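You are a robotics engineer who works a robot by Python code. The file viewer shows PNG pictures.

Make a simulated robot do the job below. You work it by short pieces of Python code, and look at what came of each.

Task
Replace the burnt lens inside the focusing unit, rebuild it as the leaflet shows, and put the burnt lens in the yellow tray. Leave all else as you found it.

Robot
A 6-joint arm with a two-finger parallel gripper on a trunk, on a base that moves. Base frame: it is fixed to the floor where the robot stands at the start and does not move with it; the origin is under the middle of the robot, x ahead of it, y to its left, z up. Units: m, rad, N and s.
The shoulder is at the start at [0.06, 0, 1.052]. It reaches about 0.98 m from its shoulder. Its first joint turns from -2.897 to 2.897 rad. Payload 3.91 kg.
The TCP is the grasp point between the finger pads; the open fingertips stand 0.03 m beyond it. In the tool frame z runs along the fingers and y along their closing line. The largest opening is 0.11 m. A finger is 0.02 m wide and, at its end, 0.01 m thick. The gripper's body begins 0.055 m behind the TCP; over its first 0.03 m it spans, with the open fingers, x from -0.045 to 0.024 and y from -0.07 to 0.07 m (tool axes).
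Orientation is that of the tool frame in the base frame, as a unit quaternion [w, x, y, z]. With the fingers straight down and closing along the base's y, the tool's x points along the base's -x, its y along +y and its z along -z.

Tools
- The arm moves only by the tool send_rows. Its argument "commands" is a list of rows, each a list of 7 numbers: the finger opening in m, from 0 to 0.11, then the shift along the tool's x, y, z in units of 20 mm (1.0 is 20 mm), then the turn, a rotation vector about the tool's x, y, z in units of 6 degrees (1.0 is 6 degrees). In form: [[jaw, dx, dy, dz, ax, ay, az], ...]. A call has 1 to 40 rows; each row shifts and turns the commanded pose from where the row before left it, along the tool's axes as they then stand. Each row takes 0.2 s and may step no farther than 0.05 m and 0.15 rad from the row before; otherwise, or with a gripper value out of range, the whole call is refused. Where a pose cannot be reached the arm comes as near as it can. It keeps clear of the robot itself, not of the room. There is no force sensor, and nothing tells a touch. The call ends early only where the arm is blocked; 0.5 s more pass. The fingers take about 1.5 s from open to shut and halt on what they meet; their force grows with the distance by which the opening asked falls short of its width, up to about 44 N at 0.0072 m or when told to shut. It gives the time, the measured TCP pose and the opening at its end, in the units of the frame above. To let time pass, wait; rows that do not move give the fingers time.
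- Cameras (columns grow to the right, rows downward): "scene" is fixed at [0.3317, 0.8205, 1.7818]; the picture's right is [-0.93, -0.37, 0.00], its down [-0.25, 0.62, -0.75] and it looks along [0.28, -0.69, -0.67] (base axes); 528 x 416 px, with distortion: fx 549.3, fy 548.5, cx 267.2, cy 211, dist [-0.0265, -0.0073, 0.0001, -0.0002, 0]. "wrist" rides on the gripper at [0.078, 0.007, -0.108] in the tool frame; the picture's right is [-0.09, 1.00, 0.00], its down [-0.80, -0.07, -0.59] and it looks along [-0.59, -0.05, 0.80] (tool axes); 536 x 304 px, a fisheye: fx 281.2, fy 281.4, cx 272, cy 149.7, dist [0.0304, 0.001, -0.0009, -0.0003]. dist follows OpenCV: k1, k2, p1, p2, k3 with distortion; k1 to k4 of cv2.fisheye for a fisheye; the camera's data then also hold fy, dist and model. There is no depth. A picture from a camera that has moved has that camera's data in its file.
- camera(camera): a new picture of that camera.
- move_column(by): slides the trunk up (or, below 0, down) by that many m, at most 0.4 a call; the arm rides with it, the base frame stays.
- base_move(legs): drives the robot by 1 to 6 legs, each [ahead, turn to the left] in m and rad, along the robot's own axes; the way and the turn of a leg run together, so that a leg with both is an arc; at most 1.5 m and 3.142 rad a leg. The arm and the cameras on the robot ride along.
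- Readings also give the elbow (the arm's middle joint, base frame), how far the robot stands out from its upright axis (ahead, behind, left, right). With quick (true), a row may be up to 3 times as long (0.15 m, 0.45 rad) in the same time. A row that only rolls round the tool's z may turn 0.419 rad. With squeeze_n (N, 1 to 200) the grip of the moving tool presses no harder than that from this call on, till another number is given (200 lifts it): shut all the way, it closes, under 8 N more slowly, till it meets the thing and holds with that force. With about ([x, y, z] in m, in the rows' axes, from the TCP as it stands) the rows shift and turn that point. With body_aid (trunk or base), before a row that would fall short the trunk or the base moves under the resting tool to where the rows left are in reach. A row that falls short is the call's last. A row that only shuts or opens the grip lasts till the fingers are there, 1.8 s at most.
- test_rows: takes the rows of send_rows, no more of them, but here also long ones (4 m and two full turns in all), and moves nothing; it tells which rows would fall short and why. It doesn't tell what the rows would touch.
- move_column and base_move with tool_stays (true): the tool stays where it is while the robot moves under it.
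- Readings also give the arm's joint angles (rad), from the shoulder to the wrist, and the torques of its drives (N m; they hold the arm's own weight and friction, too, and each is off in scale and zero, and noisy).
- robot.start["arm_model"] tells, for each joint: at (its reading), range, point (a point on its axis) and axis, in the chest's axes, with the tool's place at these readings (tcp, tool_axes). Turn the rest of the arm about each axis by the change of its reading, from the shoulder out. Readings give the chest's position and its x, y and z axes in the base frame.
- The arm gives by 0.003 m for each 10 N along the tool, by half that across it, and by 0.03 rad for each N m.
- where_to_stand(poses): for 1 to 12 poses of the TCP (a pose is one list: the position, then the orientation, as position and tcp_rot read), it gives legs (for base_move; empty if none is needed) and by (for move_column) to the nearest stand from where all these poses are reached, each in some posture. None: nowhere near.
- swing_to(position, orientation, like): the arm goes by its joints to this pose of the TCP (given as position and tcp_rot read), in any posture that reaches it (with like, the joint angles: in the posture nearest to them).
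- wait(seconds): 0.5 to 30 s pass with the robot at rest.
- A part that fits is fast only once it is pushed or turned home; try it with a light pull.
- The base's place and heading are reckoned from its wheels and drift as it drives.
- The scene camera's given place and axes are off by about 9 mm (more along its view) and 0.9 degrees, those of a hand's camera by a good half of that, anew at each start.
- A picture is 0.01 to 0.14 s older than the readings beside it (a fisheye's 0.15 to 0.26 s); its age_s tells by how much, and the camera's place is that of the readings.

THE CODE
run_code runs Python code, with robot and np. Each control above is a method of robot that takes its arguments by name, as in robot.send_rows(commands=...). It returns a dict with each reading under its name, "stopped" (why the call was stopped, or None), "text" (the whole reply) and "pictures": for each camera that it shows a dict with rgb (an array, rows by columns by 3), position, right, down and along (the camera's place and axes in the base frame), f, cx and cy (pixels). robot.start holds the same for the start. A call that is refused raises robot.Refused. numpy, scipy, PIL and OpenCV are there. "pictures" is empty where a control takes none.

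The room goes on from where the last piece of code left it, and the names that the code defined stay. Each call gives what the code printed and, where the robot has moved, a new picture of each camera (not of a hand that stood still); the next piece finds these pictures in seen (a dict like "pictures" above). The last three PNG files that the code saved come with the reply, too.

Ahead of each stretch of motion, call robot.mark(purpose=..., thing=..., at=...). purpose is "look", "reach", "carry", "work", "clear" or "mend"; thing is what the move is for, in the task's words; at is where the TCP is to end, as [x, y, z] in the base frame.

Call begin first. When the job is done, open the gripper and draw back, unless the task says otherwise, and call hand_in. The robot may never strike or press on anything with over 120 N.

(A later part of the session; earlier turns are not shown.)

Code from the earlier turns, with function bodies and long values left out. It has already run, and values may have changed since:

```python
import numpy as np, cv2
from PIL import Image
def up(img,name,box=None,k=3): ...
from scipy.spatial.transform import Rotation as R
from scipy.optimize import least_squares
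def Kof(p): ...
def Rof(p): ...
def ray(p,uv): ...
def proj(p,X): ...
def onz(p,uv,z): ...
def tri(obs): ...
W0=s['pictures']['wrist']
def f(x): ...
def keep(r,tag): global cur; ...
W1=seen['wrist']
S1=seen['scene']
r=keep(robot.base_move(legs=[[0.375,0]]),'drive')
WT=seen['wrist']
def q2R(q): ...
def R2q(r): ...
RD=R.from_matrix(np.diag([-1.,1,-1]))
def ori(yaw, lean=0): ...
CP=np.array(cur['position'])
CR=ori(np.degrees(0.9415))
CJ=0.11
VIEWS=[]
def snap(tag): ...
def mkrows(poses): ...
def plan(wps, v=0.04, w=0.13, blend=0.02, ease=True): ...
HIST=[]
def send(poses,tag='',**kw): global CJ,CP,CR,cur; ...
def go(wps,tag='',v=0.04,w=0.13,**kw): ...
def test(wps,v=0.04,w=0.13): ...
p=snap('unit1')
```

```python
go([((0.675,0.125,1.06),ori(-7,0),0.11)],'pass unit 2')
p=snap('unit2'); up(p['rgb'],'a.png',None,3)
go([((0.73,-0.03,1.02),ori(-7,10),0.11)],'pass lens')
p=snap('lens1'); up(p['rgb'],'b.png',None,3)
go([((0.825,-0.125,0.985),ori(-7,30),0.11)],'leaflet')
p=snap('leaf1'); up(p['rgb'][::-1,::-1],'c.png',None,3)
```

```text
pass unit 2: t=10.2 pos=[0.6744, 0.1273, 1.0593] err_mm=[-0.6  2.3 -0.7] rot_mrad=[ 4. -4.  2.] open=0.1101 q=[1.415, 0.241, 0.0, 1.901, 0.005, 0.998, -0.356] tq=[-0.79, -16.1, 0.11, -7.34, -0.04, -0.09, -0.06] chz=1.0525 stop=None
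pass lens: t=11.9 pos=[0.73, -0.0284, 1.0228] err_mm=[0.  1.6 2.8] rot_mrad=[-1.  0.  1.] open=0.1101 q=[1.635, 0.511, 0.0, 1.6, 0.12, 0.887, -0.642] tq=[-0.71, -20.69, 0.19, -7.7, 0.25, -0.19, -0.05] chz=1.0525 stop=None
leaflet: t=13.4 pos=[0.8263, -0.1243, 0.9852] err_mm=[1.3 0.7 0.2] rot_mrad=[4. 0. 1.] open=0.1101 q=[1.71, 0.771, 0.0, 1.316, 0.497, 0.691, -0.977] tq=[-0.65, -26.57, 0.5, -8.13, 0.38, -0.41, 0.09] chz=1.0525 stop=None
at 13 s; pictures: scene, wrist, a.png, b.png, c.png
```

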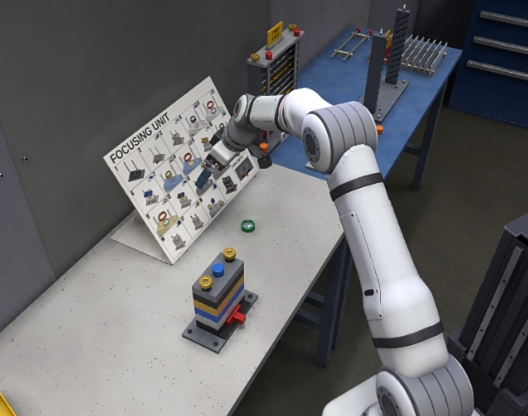

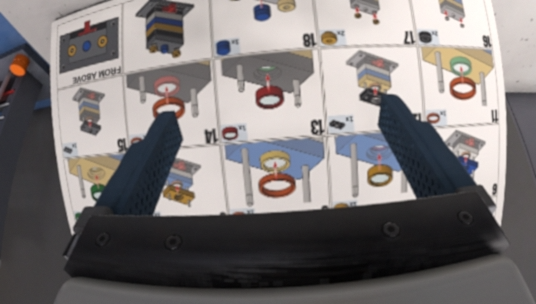

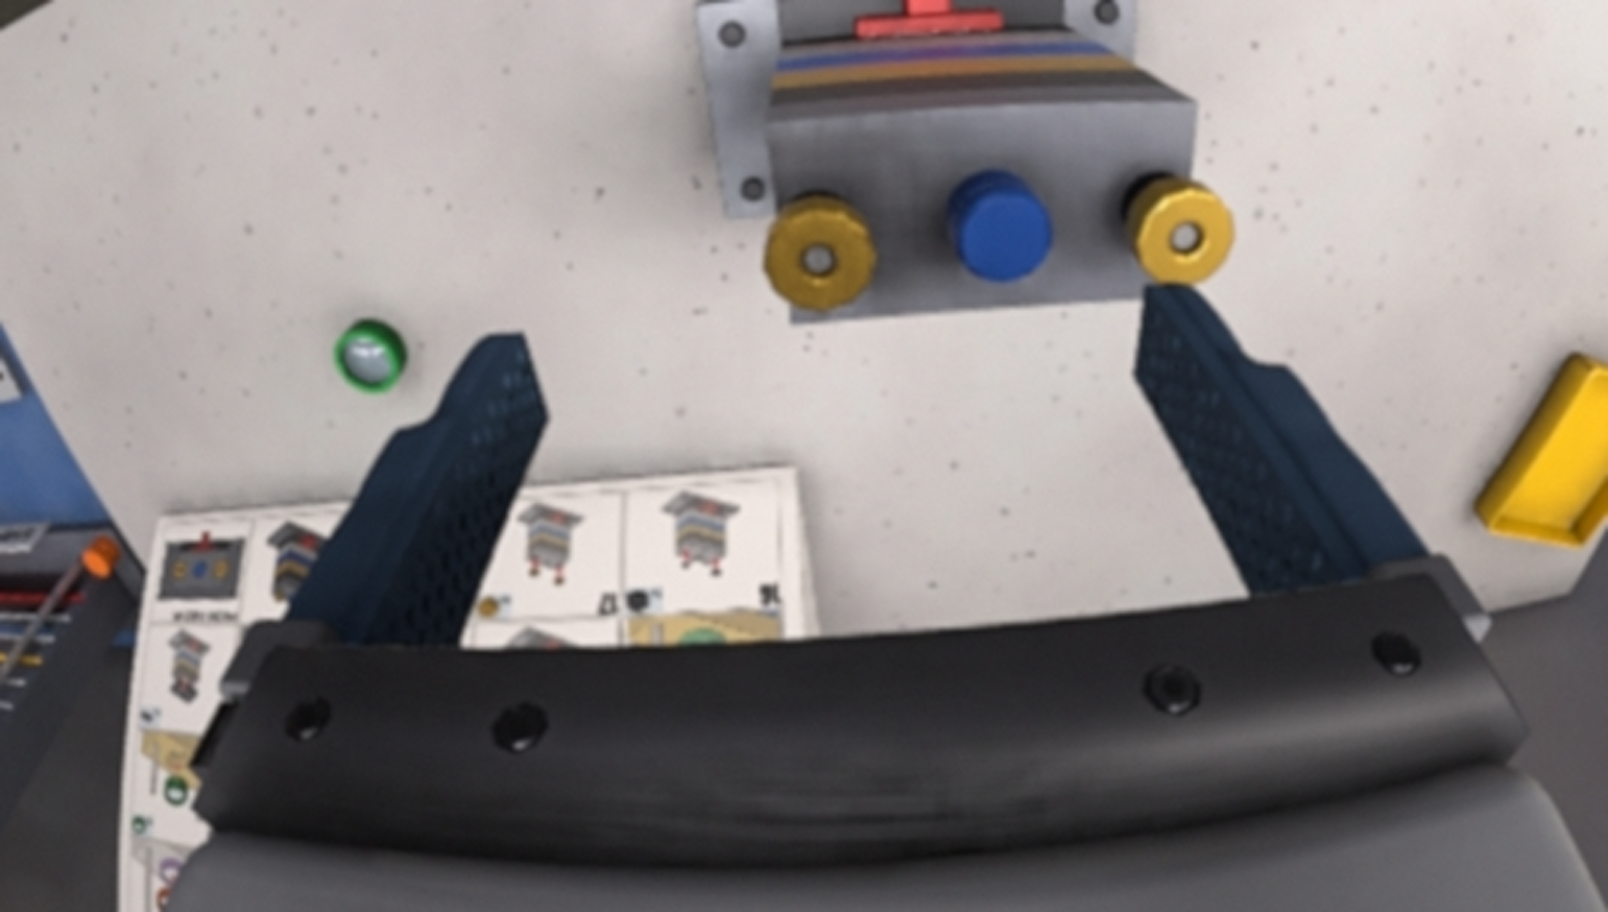

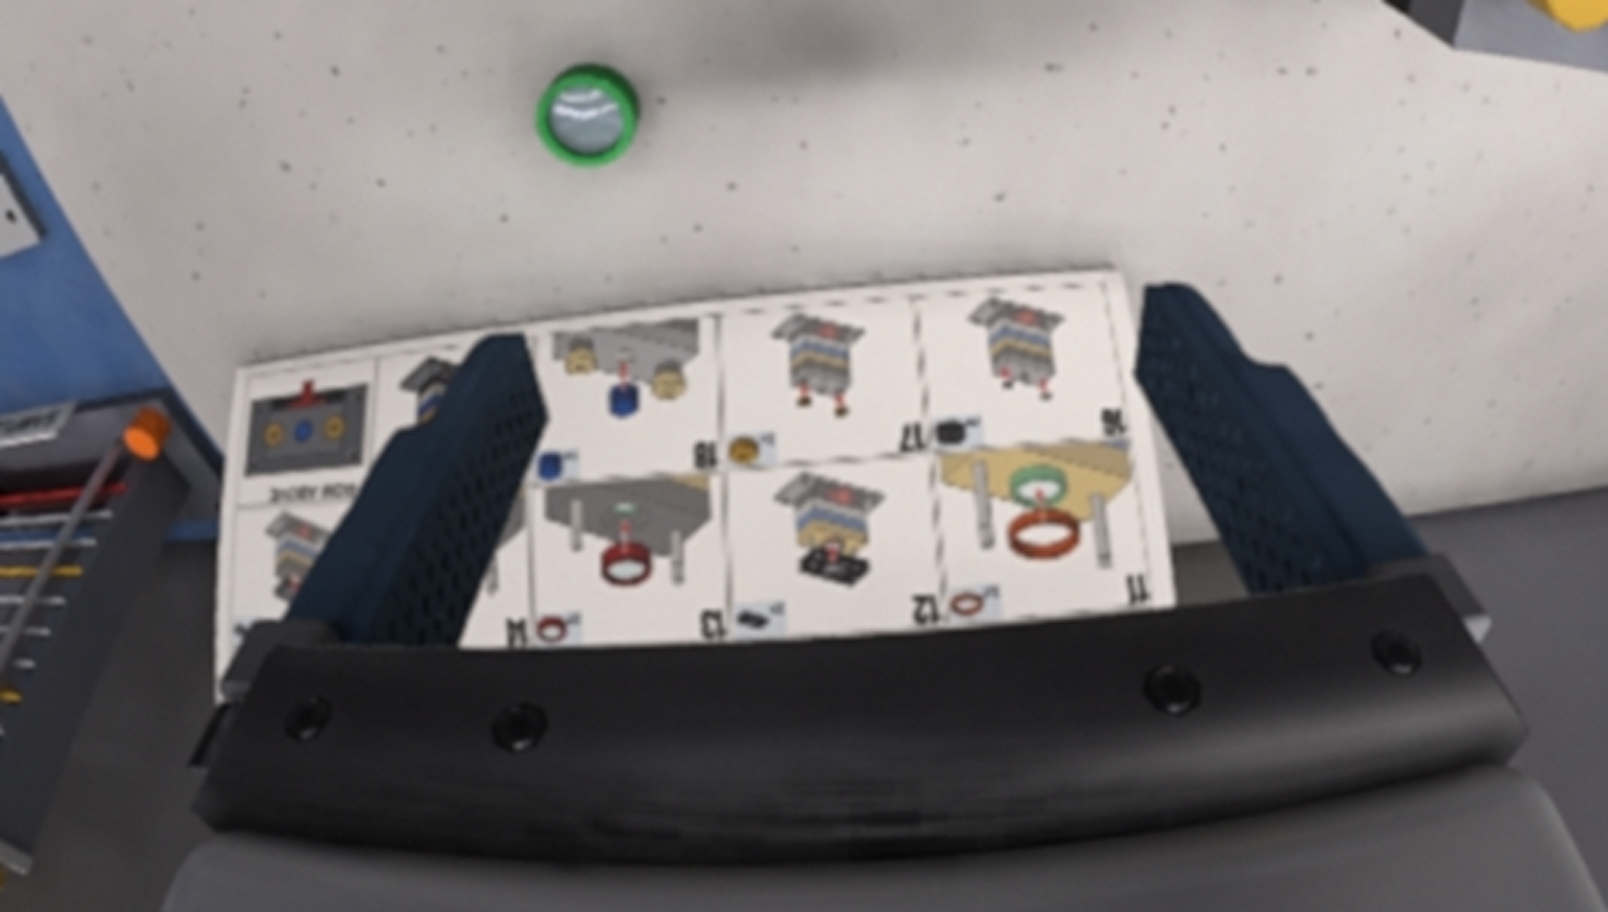

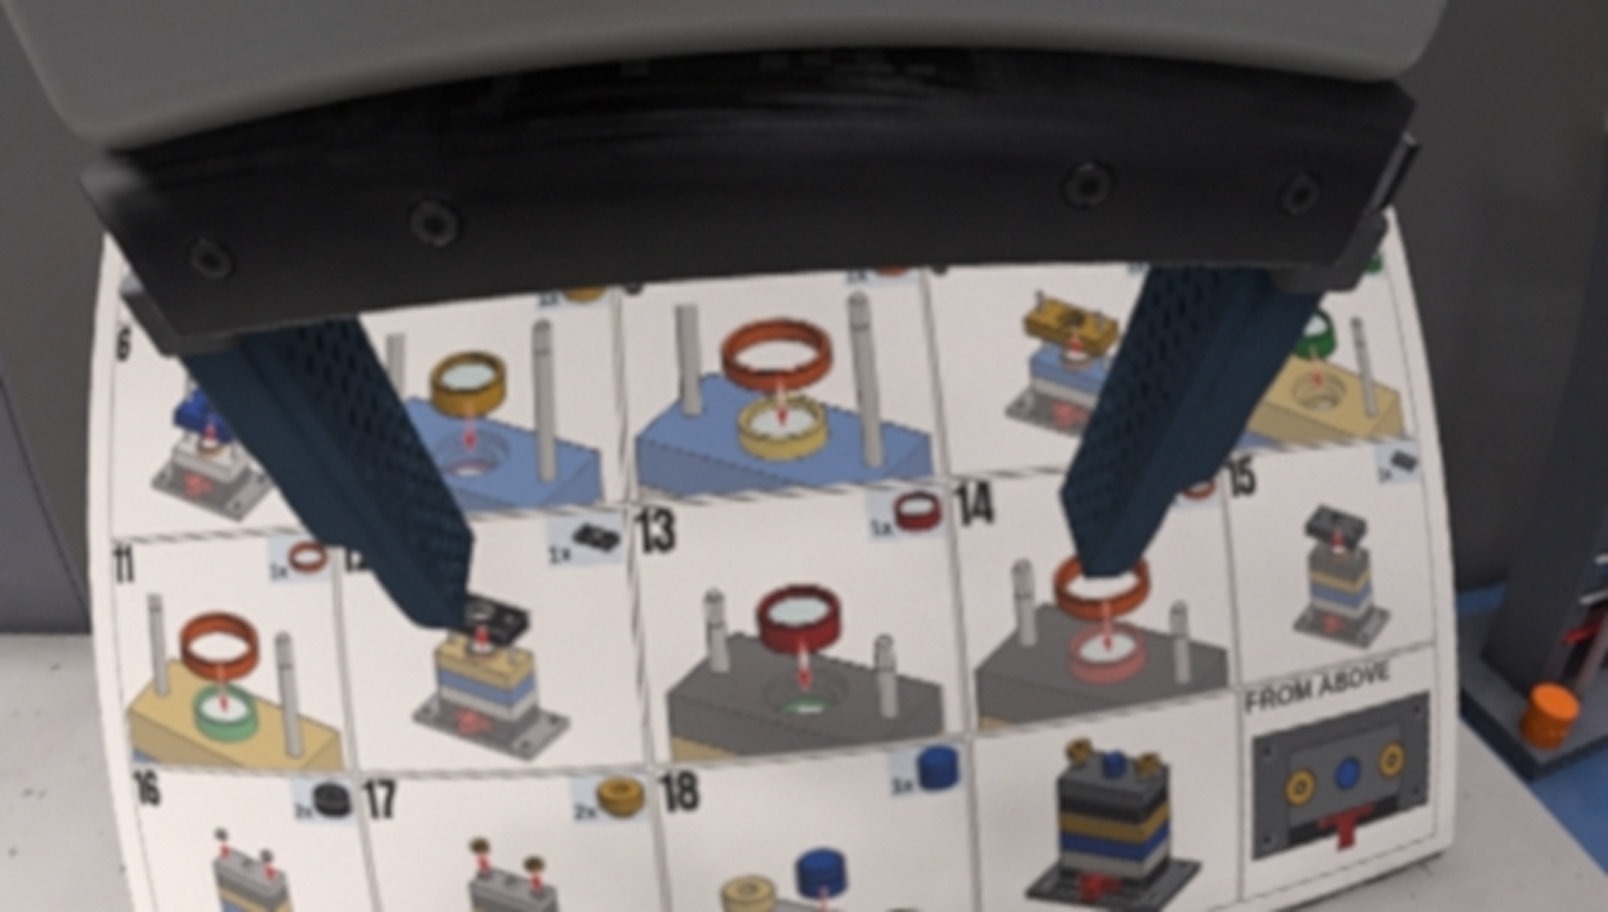

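```python
def avgpic(cam='wrist',n=6):
    return np.mean([robot.camera(camera=cam)['pictures'][cam]['rgb'].astype(float) for i in range(n)],0)
def sharp(a,s=1.0,k=1.2):
    a=a.astype(np.float32); return np.clip(a+k*(a-cv2.GaussianBlur(a,(0,0),s)),0,255).astype(np.uint8)
a=sharp(avgpic()[::-1,::-1].copy(),1.0,1.5)
up(a,'a.png',(30,240,230,304),8)
up(a,'b.png',(200,90,420,304),6)
b=sharp(VIEWS[-2]['rgb'][::-1,::-1].copy(),1.0,1.2)
up(b,'c.png',(140,90,380,220),7)
```

```text
at 13 s; pictures: a.png, b.png, c.png
```

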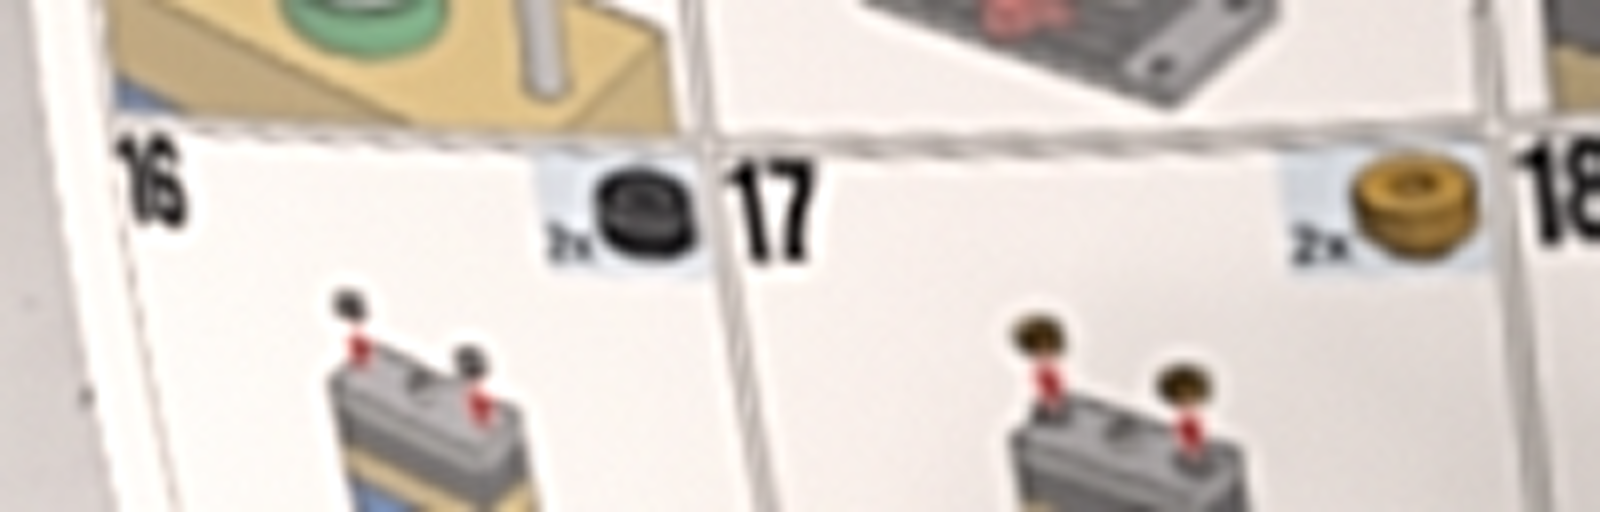

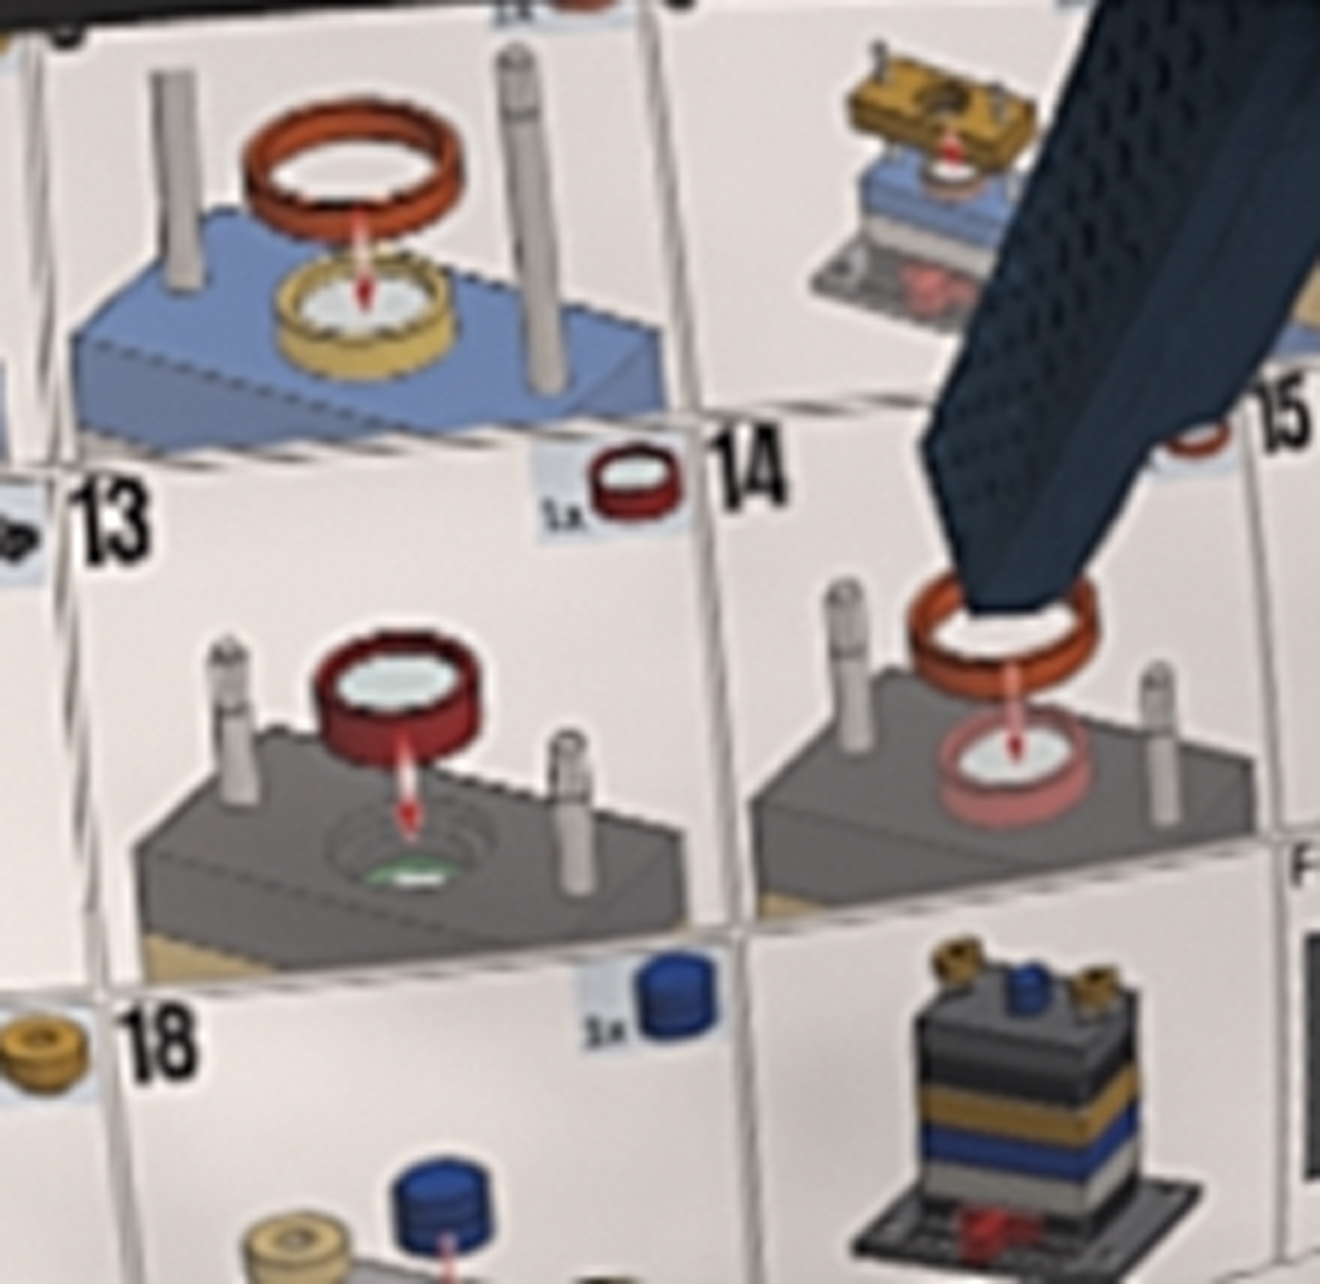

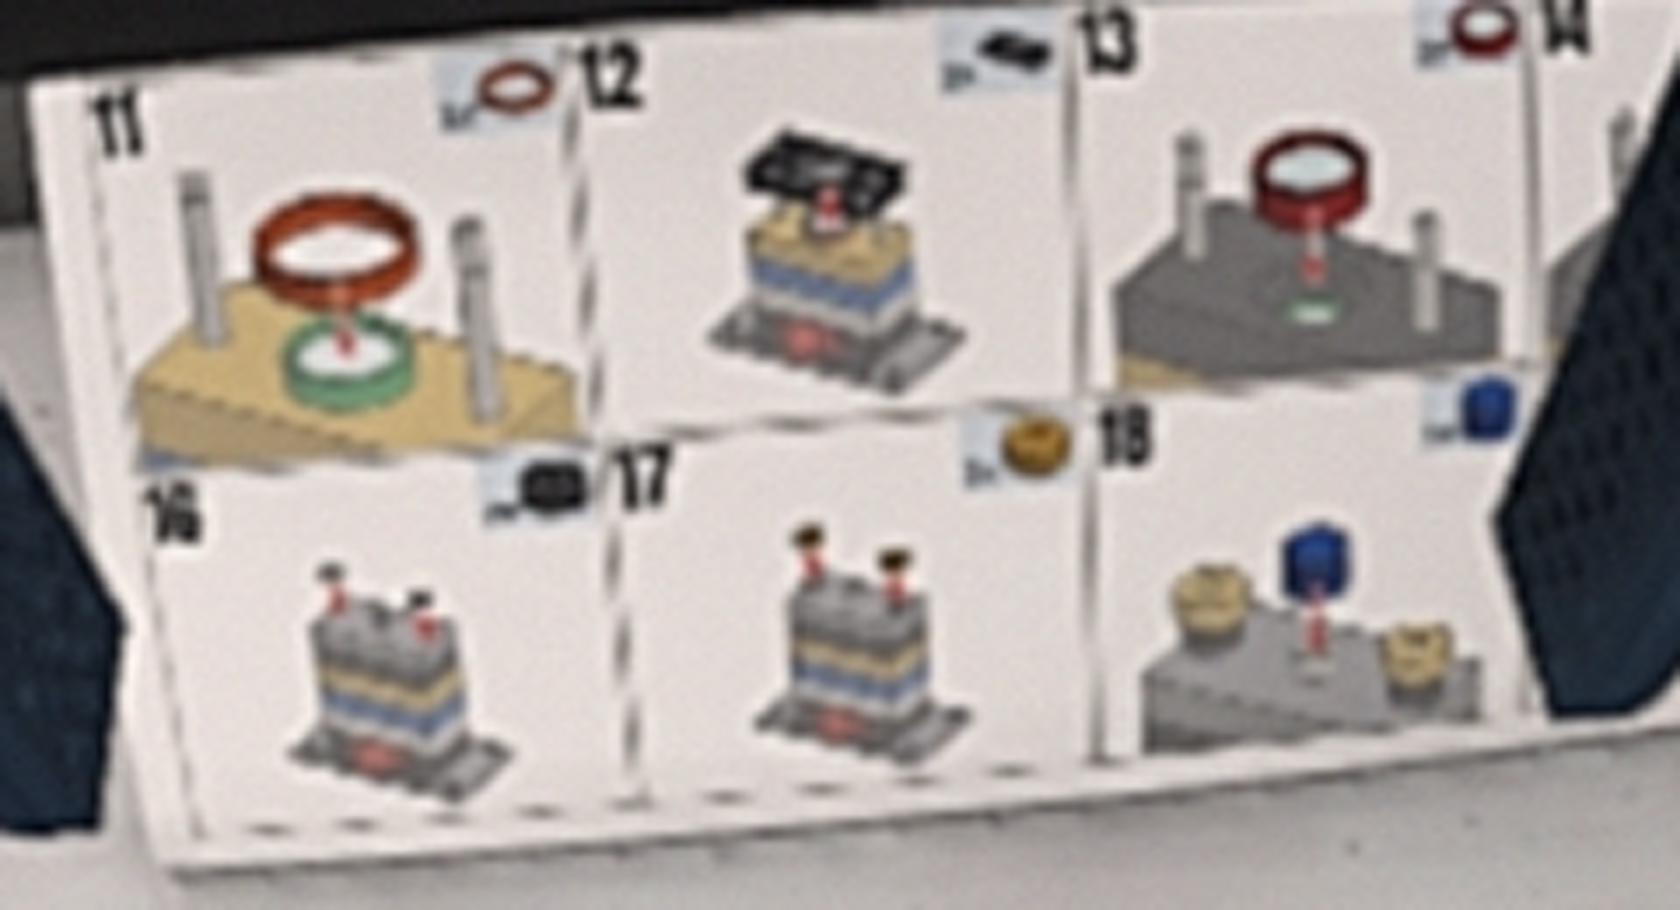

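```python
for p in VIEWS:
    t=p['rot'].inv().apply(p['position']-p['tcp']); Rm=p['rot'].inv()*R.from_matrix(Rof(p))
    t2=p['cr'].inv().apply(p['position']-p['cp']); Rm2=p['cr'].inv()*R.from_matrix(Rof(p))
    print(p['tag'],t,Rm.as_rotvec(),'| cmd',t2,Rm2.as_rotvec(), p['chest'])
print(W0['position'],Rof(W0))
r=robot.camera(camera='wrist');print({k:v for k,v in r.items() if k!='pictures'})
print(repr(VIEWS[1]['position'].tolist()),VIEWS[1]['right'].tolist())
```

```text
tray [ 0.0775  0.0076 -0.1097] [-0.4808 -0.5251  1.5982] | cmd [ 0.0775  0.0075 -0.1097] [-0.481  -0.5247  1.5972] [0.2263 0.29   1.0525]
unit1 [ 0.0772  0.0078 -0.1097] [-0.4817 -0.5264  1.5979] | cmd [ 0.0793  0.009  -0.1087] [-0.487  -0.5269  1.596 ] [0.2262 0.2897 1.0525]
unit2 [ 0.0769  0.0073 -0.1068] [-0.4805 -0.5271  1.5966] | cmd [ 0.0782  0.0089 -0.1058] [-0.4871 -0.526   1.5954] [0.2262 0.2897 1.0525]
lens1 [ 0.077   0.0074 -0.1085] [-0.4837 -0.5251  1.5966] | cmd [ 0.0767  0.009  -0.1113] [-0.4833 -0.5256  1.5945] [0.2261 0.2897 1.0525]
leaf1 [ 0.0767  0.0078 -0.1091] [-0.4807 -0.5243  1.5956] | cmd [ 0.0754  0.0084 -0.1088] [-0.4824 -0.5214  1.5978] [0.2261 0.2895 1.0525]
[ 0.3561 -0.2216  1.1762] [[ 0.0886  0.8017  0.5911]
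 [ 0.996  -0.0714 -0.0526]
 [-0.      0.5934 -0.8049]]
{'stopped': None, 'text': 'taken', 'taken': ''}
[0.5824, 0.2386, 1.1687] [0.2076, 0.9782, 0.0027]
at 13 s; pictures: none, as the robot has not moved
```

```python
AM=robot.start['arm_model']
def fk(q,chest,chR):
    Rr=R.identity();t=np.zeros(3)
    for i in range(7):
        ax=np.array(AM['axis'][i]); 
        if np.linalg.norm(ax)<0.5: continue
        ax=ax/np.linalg.norm(ax);pt=np.array(AM['point'][i]);Ri=R.from_rotvec(ax*(q[i]-AM['at'][i]))
        t=t+Rr.apply(pt-Ri.apply(pt));Rr=Rr*Ri
    P=Rr.apply(AM['tcp'])+t; Ro=Rr*R.from_matrix(np.array(AM['tool_axes']).T)
    return chest+chR.apply(P),chR*Ro
chR=R.from_euler('z',0.9415)
MT=np.array([0.0775,0.0075,-0.1085]); MR=RD.inv()*R.from_matrix(Rof(W0)); print(MR.as_rotvec())
def tcp_cam(p):
    Rt=R.from_matrix(Rof(p))*MR.inv(); return p['position']-Rt.apply(MT),Rt
for p in VIEWS:
    P,Ro=fk(p['q'],p['chest'],chR); Pc,Rc=tcp_cam(p)
    print(p['tag'],'fk-cmd',(P-p['cp'])*1000,'read-cmd',(p['tcp']-p['cp'])*1000,'cam-cmd',(Pc-p['cp'])*1000)
    print('    rot',(Ro*p['cr'].inv()).as_rotvec()*1000,(p['rot']*p['cr'].inv()).as_rotvec()*1000,(Rc*p['cr'].inv()).as_rotvec()*1000)
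def specks(p,thr=5.0):
    g=p['rgb'].astype(np.float32).mean(2)
    d=cv2.GaussianBlur(g,(0,0),3)-cv2.GaussianBlur(g,(0,0),0.9)
    sat=p['rgb'].max(2).astype(int)-p['rgb'].min(2)
    med=cv2.medianBlur(g.astype(np.uint8),11).astype(np.float32)
    ok=((med>140)&(sat<30)&(g>med-70)&(g<med+12)).astype(np.uint8)
    ok=cv2.erode(ok,np.ones((11,11),np.uint8))
    mx=(d==cv2.dilate(d,np.ones((5,5),np.uint8)))&(d>thr)&(ok>0)
    out=[]
    for y,x in zip(*np.nonzero(mx)):
        if 3<x<g.shape[1]-4 and 3<y<g.shape[0]-4:
            dx=(d[y,x+1]-d[y,x-1])/2/(2*d[y,x]-d[y,x+1]-d[y,x-1]);dy=(d[y+1,x]-d[y-1,x])/2/(2*d[y,x]-d[y+1,x]-d[y-1,x])
            out.append((x+dx,y+dy,d[y,x]))
    return np.array(out).reshape(-1,3)
for p in VIEWS: print(p['tag'],len(specks(p)),len(specks(p,3)))
print(tri([(VIEWS[1],(270.5,118.2)),(VIEWS[2],(394.7,78.6))]))
print(tri([(VIEWS[1],(294.3,78)),(VIEWS[1],(294.3,78))]) if 0 else '')
print(tri([(VIEWS[1],(172.3,43.8)),(VIEWS[2],(243.7,11))]))
print(tri([(VIEWS[1],(85,139)),(VIEWS[2],(123.3,118.5)),(VIEWS[3],(195.7,39))]))
```

```text
[-0.4807 -0.5253  1.5978]
tray fk-cmd [0.778  1.6844 0.9111] read-cmd [0. 0. 0.] cam-cmd [-0.1017  0.0881  1.188 ]
    rot [-0.2003  0.3959  0.1   ] [0.     0.     1.0006] [0.085  0.3287 0.755 ]
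unit1 fk-cmd [-0.4384  2.7239  0.1959] read-cmd [-1.4  1.8 -0.7] cam-cmd [-0.9756  2.0207  0.5863]
    rot [ 1.6698 -3.1001  1.0629] [ 1.7524 -4.1154  2.0771] [ 1.6008 -5.4122  1.7856]
unit2 fk-cmd [ 0.0202  2.2556 -1.2179] read-cmd [-0.6  2.3 -0.7] cam-cmd [ 0.1037  1.9385 -2.3464]
    rot [ 3.0675 -3.2543  2.0663] [ 3.7491 -4.2376  2.0771] [ 2.0837 -5.0897  2.6436]
lens1 fk-cmd [1.3333 2.2797 3.1992] read-cmd [0.  1.6 2.8] cam-cmd [0.6918 1.7205 3.1057]
    rot [-0.9506  0.9163  1.4967] [-1.4978  0.0192  1.4647] [-0.4442 -2.0412  3.2402]
leaf1 fk-cmd [2.3777 2.4518 0.4907] read-cmd [1.3 0.7 0.2] cam-cmd [1.7573 1.1308 1.1204]
    rot [4.8893 2.6441 3.327 ] [3.5248 0.371  0.8442] [2.3116 0.9622 2.8273]
tray 75 120
unit1 83 148
unit2 93 147
lens1 78 111
leaf1 59 62
(array([0.6861, 0.2158, 0.9861]), [array([-0.2, -0.5]), array([0.2, 0.5])])

(array([0.6401, 0.1032, 0.8393]), [array([0., 0.]), array([-0. , -0.1])])
(array([ 0.7396, -0.1107,  0.834 ]), [array([ 0.2, -0.1]), array([-0.1,  0.9]), array([-0.2, -1.1])])
at 13 s; pictures: none, as the robot has not moved
```

```python
from scipy.spatial import cKDTree
CAL=np.zeros(6)   # camera mount correction: shift in tool axes, turn in camera axes
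def cal(p,c=None,dp=None):
    c=CAL if c is None else c
    Rc=R.from_matrix(Rof(p)); Rt=Rc*MR.inv()
    q=dict(p); pos=p['position']+Rt.apply(c[:3]); Rn=Rc*R.from_rotvec(c[3:6])
    if dp is not None:
        pos=pos+dp[:3]; Rn=R.from_rotvec(dp[3:6])*Rn
    M=Rn.as_matrix()
    q['position']=pos;q['right'],q['down'],q['along']=M[:,0],M[:,1],M[:,2]
    return q
for p in VIEWS: p['sp']=specks(p,3.5)
def match(pa,pb,zt,tol):
    A=onz(pa,pa['sp'][:,:2],zt);B=onz(pb,pb['sp'][:,:2],zt)
    return A,B
for i,j in [(1,2),(2,3),(1,3),(0,1),(0,2)]:
    best=[]
    for zt in np.arange(0.80,0.85,0.002):
        A,B=match(VIEWS[i],VIEWS[j],zt,0)
        D=(A[:,None,:2]-B[None,:,:2]).reshape(-1,2);D=D[np.linalg.norm(D,axis=1)<0.02]
        T=cKDTree(D);n=np.array([len(x) for x in T.query_ball_point(D,0.0015)])
        best.append((n.max(),round(zt,3),np.round(D[n.argmax()]*1000,1)))
    best.sort(key=lambda x:-x[0]);print(i,j,best[:6])
```

```text
1 2 [(np.int64(37), np.float64(0.812), array([ 1.6, -1.9])), (np.int64(37), np.float64(0.814), array([ 1.5, -1.4])), (np.int64(37), np.float64(0.816), array([ 1.4, -0.8])), (np.int64(37), np.float64(0.818), array([ 1.3, -0.3])), (np.int64(37), np.float64(0.82), array([1.2, 0.3])), (np.int64(37), np.float64(0.822), array([1.1, 0.8]))]
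2 3 [(np.int64(34), np.float64(0.836), array([-2.5,  4. ])), (np.int64(33), np.float64(0.828), array([-2. ,  0.5])), (np.int64(33), np.float64(0.83), array([-1.9,  1.6])), (np.int64(33), np.float64(0.832), array([-2.4,  2.5])), (np.int64(33), np.float64(0.834), array([-2.5,  3.7])), (np.int64(33), np.float64(0.838), array([-2.9,  5.1]))]
1 3 [(np.int64(30), np.float64(0.818), array([-0.7, -7.3])), (np.int64(30), np.float64(0.82), array([-0.7, -5.8])), (np.int64(30), np.float64(0.822), array([-1.4, -4.3])), (np.int64(30), np.float64(0.824), array([-1.4, -2.6])), (np.int64(29), np.float64(0.826), array([-1.3, -1.2])), (np.int64(28), np.float64(0.816), array([-0.3, -8.9]))]
0 1 [(np.int64(41), np.float64(0.806), array([ -3.8, -18.3])), (np.int64(41), np.float64(0.808), array([ -3.6, -17. ])), (np.int64(39), np.float64(0.81), array([ -3.6, -15.7])), (np.int64(39), np.float64(0.812), array([ -3.4, -14.4])), (np.int64(39), np.float64(0.814), array([ -3.2, -13.3])), (np.int64(39), np.float64(0.816), array([ -3. , -12.1]))]
0 2 [(np.int64(20), np.float64(0.81), array([ -2.3, -17. ])), (np.int64(20), np.float64(0.812), array([ -2.2, -15.2])), (np.int64(19), np.float64(0.814), array([ -2. , -13.4])), (np.int64(19), np.float64(0.816), array([ -1.9, -11.6])), (np.int64(19), np.float64(0.818), array([-1.7, -9.8])), (np.int64(19), np.float64(0.82), array([-1.6, -8. ]))]
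at 13 s; pictures: none, as the robot has not moved
```

```python
ZT=0.825
def tracks(views,zt,c=None,tol=0.002,srch=0.012):
    pts=[onz(cal(p,c,p.get('dp')),p['sp'][:,:2],zt).reshape(-1,3) if len(p['sp']) else np.zeros((0,3)) for p in views]
    par={}
    def find(a):
        while par.setdefault(a,a)!=a: a=par[a]
        return a
    for i in range(len(views)):
        for j in range(i+1,len(views)):
            A,B=pts[i],pts[j]
            if len(A)<3 or len(B)<3: continue
            D=(A[:,None,:2]-B[None,:,:2]);m=np.linalg.norm(D,axis=2)<srch
            if m.sum()<6: continue
            Dm=D[m];T=cKDTree(Dm);n=np.array([len(x) for x in T.query_ball_point(Dm,tol*0.75)])
            if n.max()<7: continue
            d0=Dm[n.argmax()];E=np.linalg.norm(D-d0,axis=2)
            for a,b in zip(*np.nonzero(E<tol)):
                if E[a].argmin()==b and E[:,b].argmin()==a and (E[a]<tol*1.5).sum()==1 and (E[:,b]<tol*1.5).sum()==1:
                    par[find((i,a))]=find((j,b))
    G={}
    for a in list(par): G.setdefault(find(a),[]).append(a)
    return [g for g in G.values() if len(g)>1 and len({a[0] for a in g})==len(g)]
def ba(views,TR,c0,z0,sig_p=0.0003,sig_r=0.0006,extra=()):
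    nv=len(views)
    obs=[[ (k,a[1]) for k,g in enumerate(TR) for a in g if a[0]==i] for i in range(nv)]
    ks=[np.array([o[0] for o in ob],int) for ob in obs]; uv=[views[i]['sp'][[o[1] for o in obs[i]],:2] for i in range(nv)]
    def res(x,full=False):
        c=x[:6];z=x[6];dp=x[7:].reshape(nv,6)
        vs=[cal(views[i],c,dp[i]) for i in range(nv)]
        X=np.zeros((len(TR),3));Wt=np.zeros(len(TR))
        for i in range(nv):
            if len(ks[i]):
                P=onz(vs[i],uv[i],z).reshape(-1,3);w=1/np.sum((P-vs[i]['position'])**2,1)**1.5
                X[ks[i]]+=P*w[:,None];Wt[ks[i]]+=w
        X/=Wt[:,None]
        e=[(proj(vs[i],X[ks[i]])-uv[i]).ravel()/0.25 for i in range(nv) if len(ks[i])]
        for ex in extra:
            e.append(ex(vs,c))
        e=np.concatenate(e)
        if full: return e*0.25,X
        e=np.sign(e)*np.sqrt(2*(np.sqrt(1+e*e/4)-1)*4)
        return np.r_[e,c[:3]/0.004,c[3:]/0.007,(dp[:,:3]/sig_p).ravel(),(dp[:,3:]/sig_r).ravel()]
    r=least_squares(res,np.r_[c0,z0,np.zeros(6*nv)],x_scale=1e-3)
    e,X=res(r.x,True); cov=np.linalg.inv(r.jac.T@r.jac)
    print('n',len(TR),'rms',np.sqrt(np.mean(e**2)),'med',np.median(abs(e)),'cost',r.cost)
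    print('cal',r.x[:6]*1000,'+-',np.sqrt(np.diag(cov))[:6]*1000,'zt',r.x[6],np.sqrt(cov[6,6]))
    return r.x,X
TR=tracks(VIEWS[:4],ZT)
x,X=ba(VIEWS[:4],TR,CAL,ZT,1e-5,1e-5)
x,X=ba(VIEWS[:4],TR,CAL,ZT,0.0005,0.001); print(x[7:].reshape(-1,6)*1000)
```

```text
n 111 rms 0.3881417389400362 med 0.2139585055467066 cost 495.55331038419763
cal [-2.0265 -4.917  -7.7843 -3.2311  3.0118  1.9646] +- [0.314  0.2149 0.9712 0.7179 0.4371 0.5454] zt 0.8356914344773994 0.0010337672389307787
n 111 rms 0.09046322352243305 med 0.05839047417110521 cost 52.473229295527474
cal [-3.2422 -4.9594  1.1238 -0.9031  3.9765 -0.774 ] +- [1.0834 1.0809 3.4194 1.3304 1.9422 2.5336] zt 0.824912471081162 0.0037431791405797875
[[ 0.0065  0.185  -0.5588  0.9866  0.9562  0.3358]
 [-0.0565 -0.3466 -0.532  -0.0165 -0.656   0.0547]
 [-0.1761 -0.2561  1.7864  0.5291 -0.585   1.7074]
 [ 0.226   0.4177 -0.6956 -1.4023  1.5555 -2.3509]]
at 13 s; pictures: none, as the robot has not moved
```

```python
CAL=x[:6].copy();ZT=x[6]
for p,d in zip(VIEWS[:4],x[7:].reshape(-1,6)): p['dp']=d
def toolcam(c):
    M=(MR*R.from_rotvec(c[3:6])).as_matrix()
    q={k:W0[k] for k in ('f','fy','cx','cy','dist','model')}
    q['position']=MT+c[:3];q['right'],q['down'],q['along']=M[:,0],M[:,1],M[:,2];return q
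tips=np.array([[.01,-.055,.03],[-.01,-.055,.03],[.01,.055,.03],[-.01,.055,.03]])
print(proj(toolcam(np.zeros(6)),tips));print(proj(toolcam(CAL),tips))
def zoom(img,box,k,name=None,pts=(),lines=(),grid=10,gam=1.0):
    x0,y0,x1,y1=box
    im=np.clip(img[y0:y1,x0:x1].astype(np.float32),0,255)
    if gam!=1: im=255*(im/255)**gam
    im=np.clip(cv2.resize(im,None,fx=k,fy=k,interpolation=cv2.INTER_CUBIC),0,255).astype(np.uint8).copy()
    T=lambda uv:((np.asarray(uv,float).reshape(-1,2)-[x0,y0]+0.5)*k-0.5)
    if grid:
        for u in range((x0//grid+1)*grid,x1,grid):
            X_=int(T((u,y0))[0,0]);cv2.line(im,(X_,0),(X_,8),(255,0,255),1);cv2.putText(im,str(u),(X_-12,20),0,0.38,(255,0,255),1)
        for v in range((y0//grid+1)*grid,y1,grid):
            Y_=int(T((x0,v))[0,1]);cv2.line(im,(0,Y_),(8,Y_),(255,0,255),1);cv2.putText(im,str(v),(10,Y_+4),0,0.38,(255,0,255),1)
    for uv in pts:
        a=T(uv)[0];cv2.drawMarker(im,(int(round(a[0])),int(round(a[1]))),(0,255,0),cv2.MARKER_CROSS,9,1)
    cols=[(0,255,0),(255,0,0),(0,255,255),(255,0,255),(255,255,255),(255,255,0)]
    for i,L in enumerate(lines):
        cv2.polylines(im,[np.round(T(L)*16).astype(np.int32)],False,cols[i%6],1,cv2.LINE_AA,4)
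    if name: Image.fromarray(im).save(name)
    return im
im=VIEWS[0]['rgb']
A=zoom(VIEWS[2]['rgb'],(120,85,200,165),9,pts=proj(toolcam(CAL),tips),gam=0.6);B=zoom(VIEWS[1]['rgb'],(360,85,440,165),9,pts=proj(toolcam(CAL),tips),gam=0.6)
Image.fromarray(np.hstack([A,B])).save('a.png')
zoom(VIEWS[1]['rgb'],(135,5,315,150),8,'b.png');zoom(VIEWS[2]['rgb'],(225,0,420,120),8,'c.png')
```

```text
[[174.1303 108.6037]
 [182.8187 137.2905]
 [367.8513  93.0738]
 [364.905  123.6528]]
[[179.0464 103.2353]
 [187.487  132.864 ]
 [376.2866  88.1742]
 [372.803  119.3031]]
at 13 s; pictures: a.png, b.png, c.png
```

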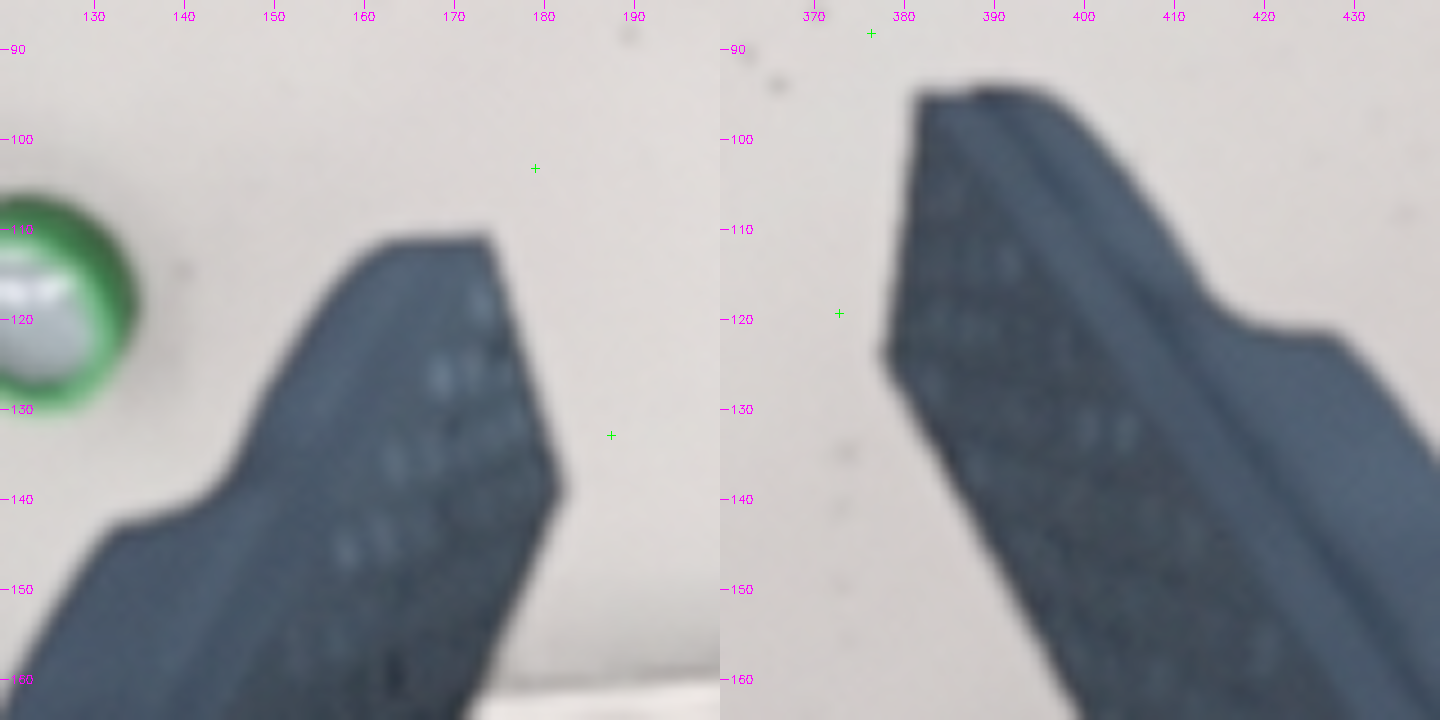

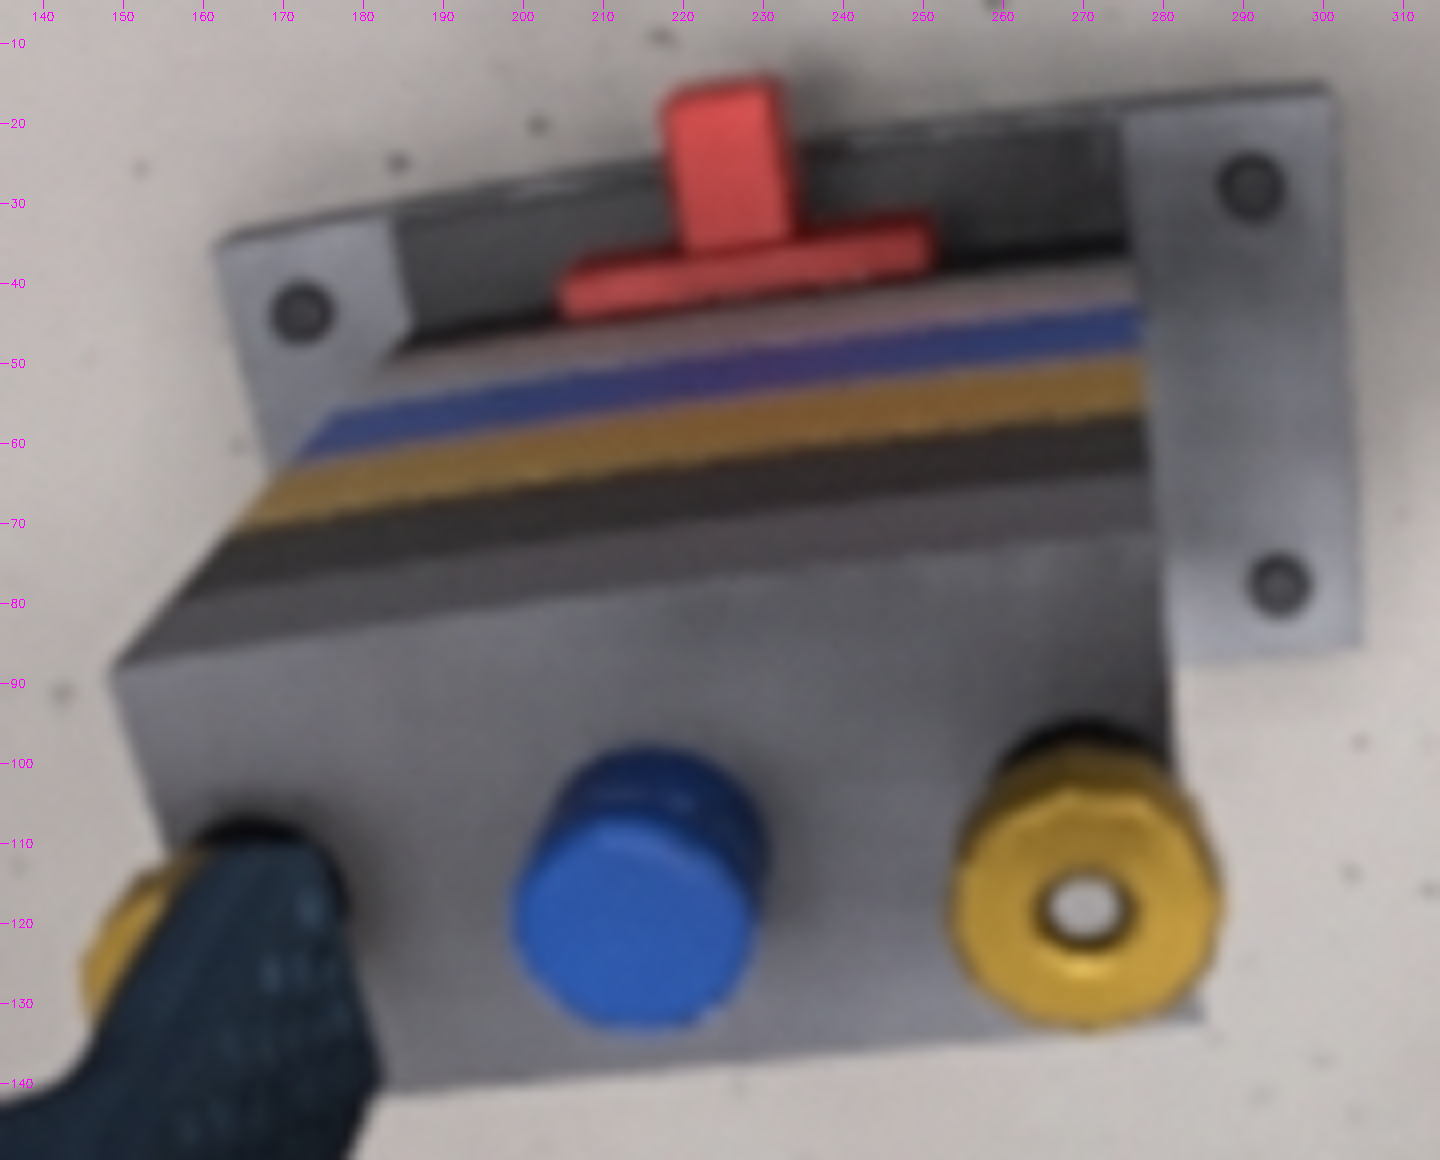

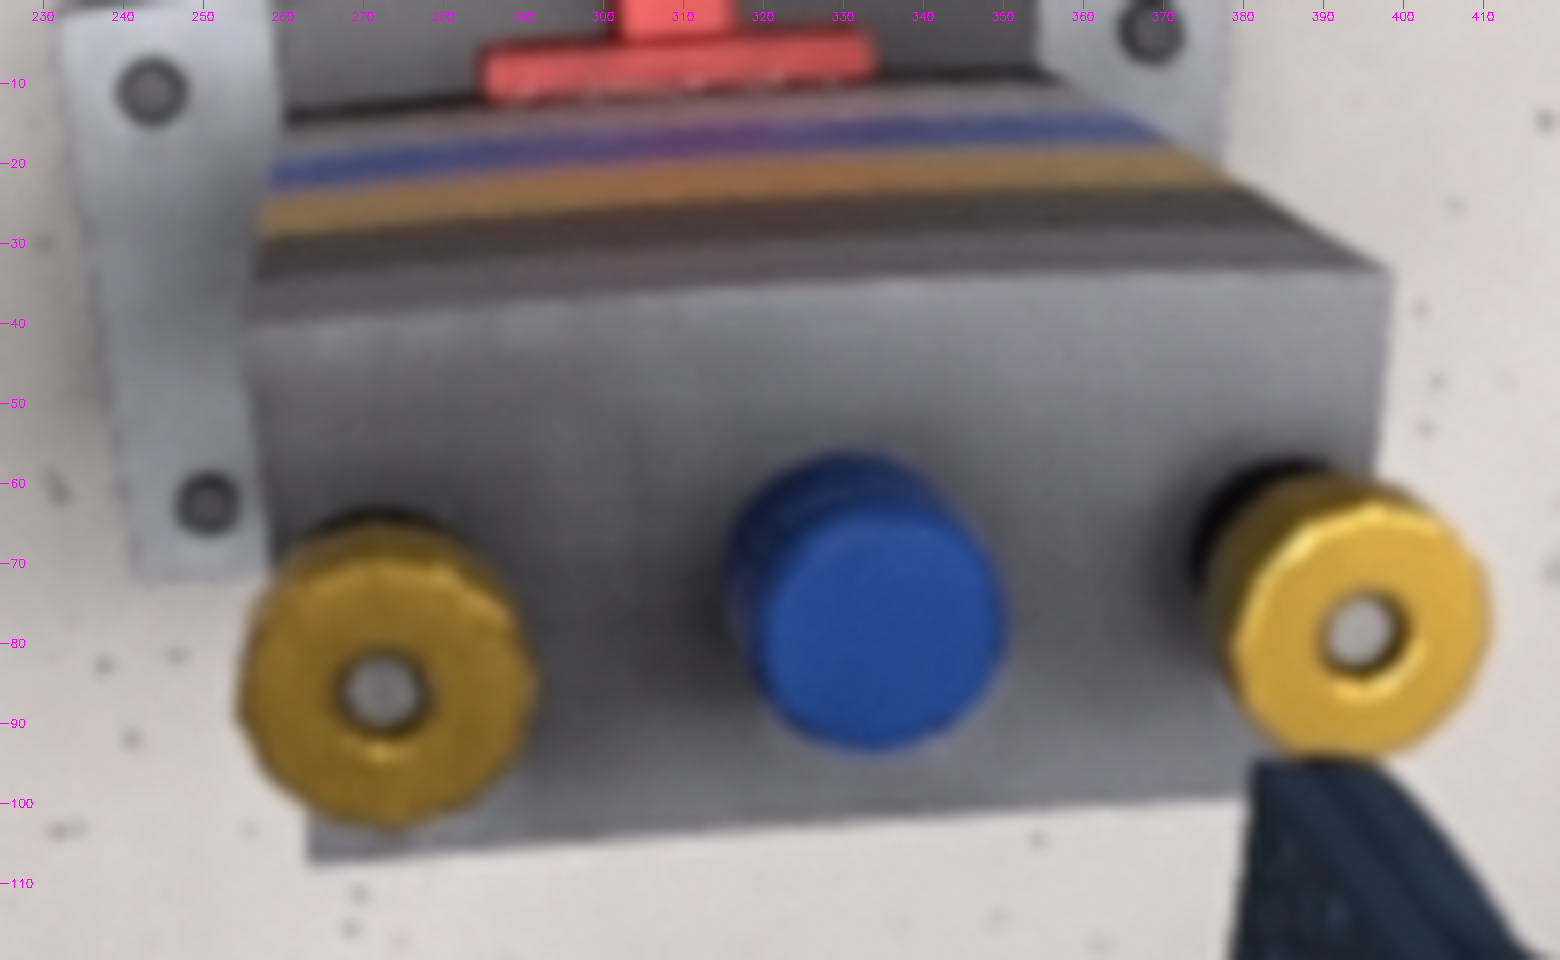

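```python
robot.mark(purpose='reach',thing='blue cap of the focusing unit',at=[0.68,0.17,1.0])
go([((0.735,0.01,1.06),ori(40,10),0.08)],'to cap 1')
p=snap('cap1'); up(p['rgb'],'a.png',None,3)
go([((0.683,0.14,1.065),ori(83,0),0.045)],'to cap 2')
p=snap('cap2'); up(p['rgb'],'b.png',None,3)
```

```text
to cap 1: t=15.5 pos=[0.7355, 0.0115, 1.0593] err_mm=[ 0.5  1.5 -0.7] rot_mrad=[1. 2. 3.] open=0.08 q=[1.604, 0.482, 0.0, 1.543, 0.192, 1.091, -1.449] tq=[-0.5, -20.75, 0.31, -7.89, 0.29, 0.07, -0.02] chz=1.0525 stop=None
to cap 2: t=17.2 pos=[0.6817, 0.142, 1.0649] err_mm=[-1.3  2.  -0.1] rot_mrad=[ 0. -0.  3.] open=0.0451 q=[1.379, 0.236, 0.0, 1.89, 0.002, 1.016, -1.89] tq=[-0.41, -15.77, 0.31, -7.22, -0.07, -0.04, -0.09] chz=1.0525 stop=None
at 17 s; pictures: scene, wrist, a.png, b.png
```

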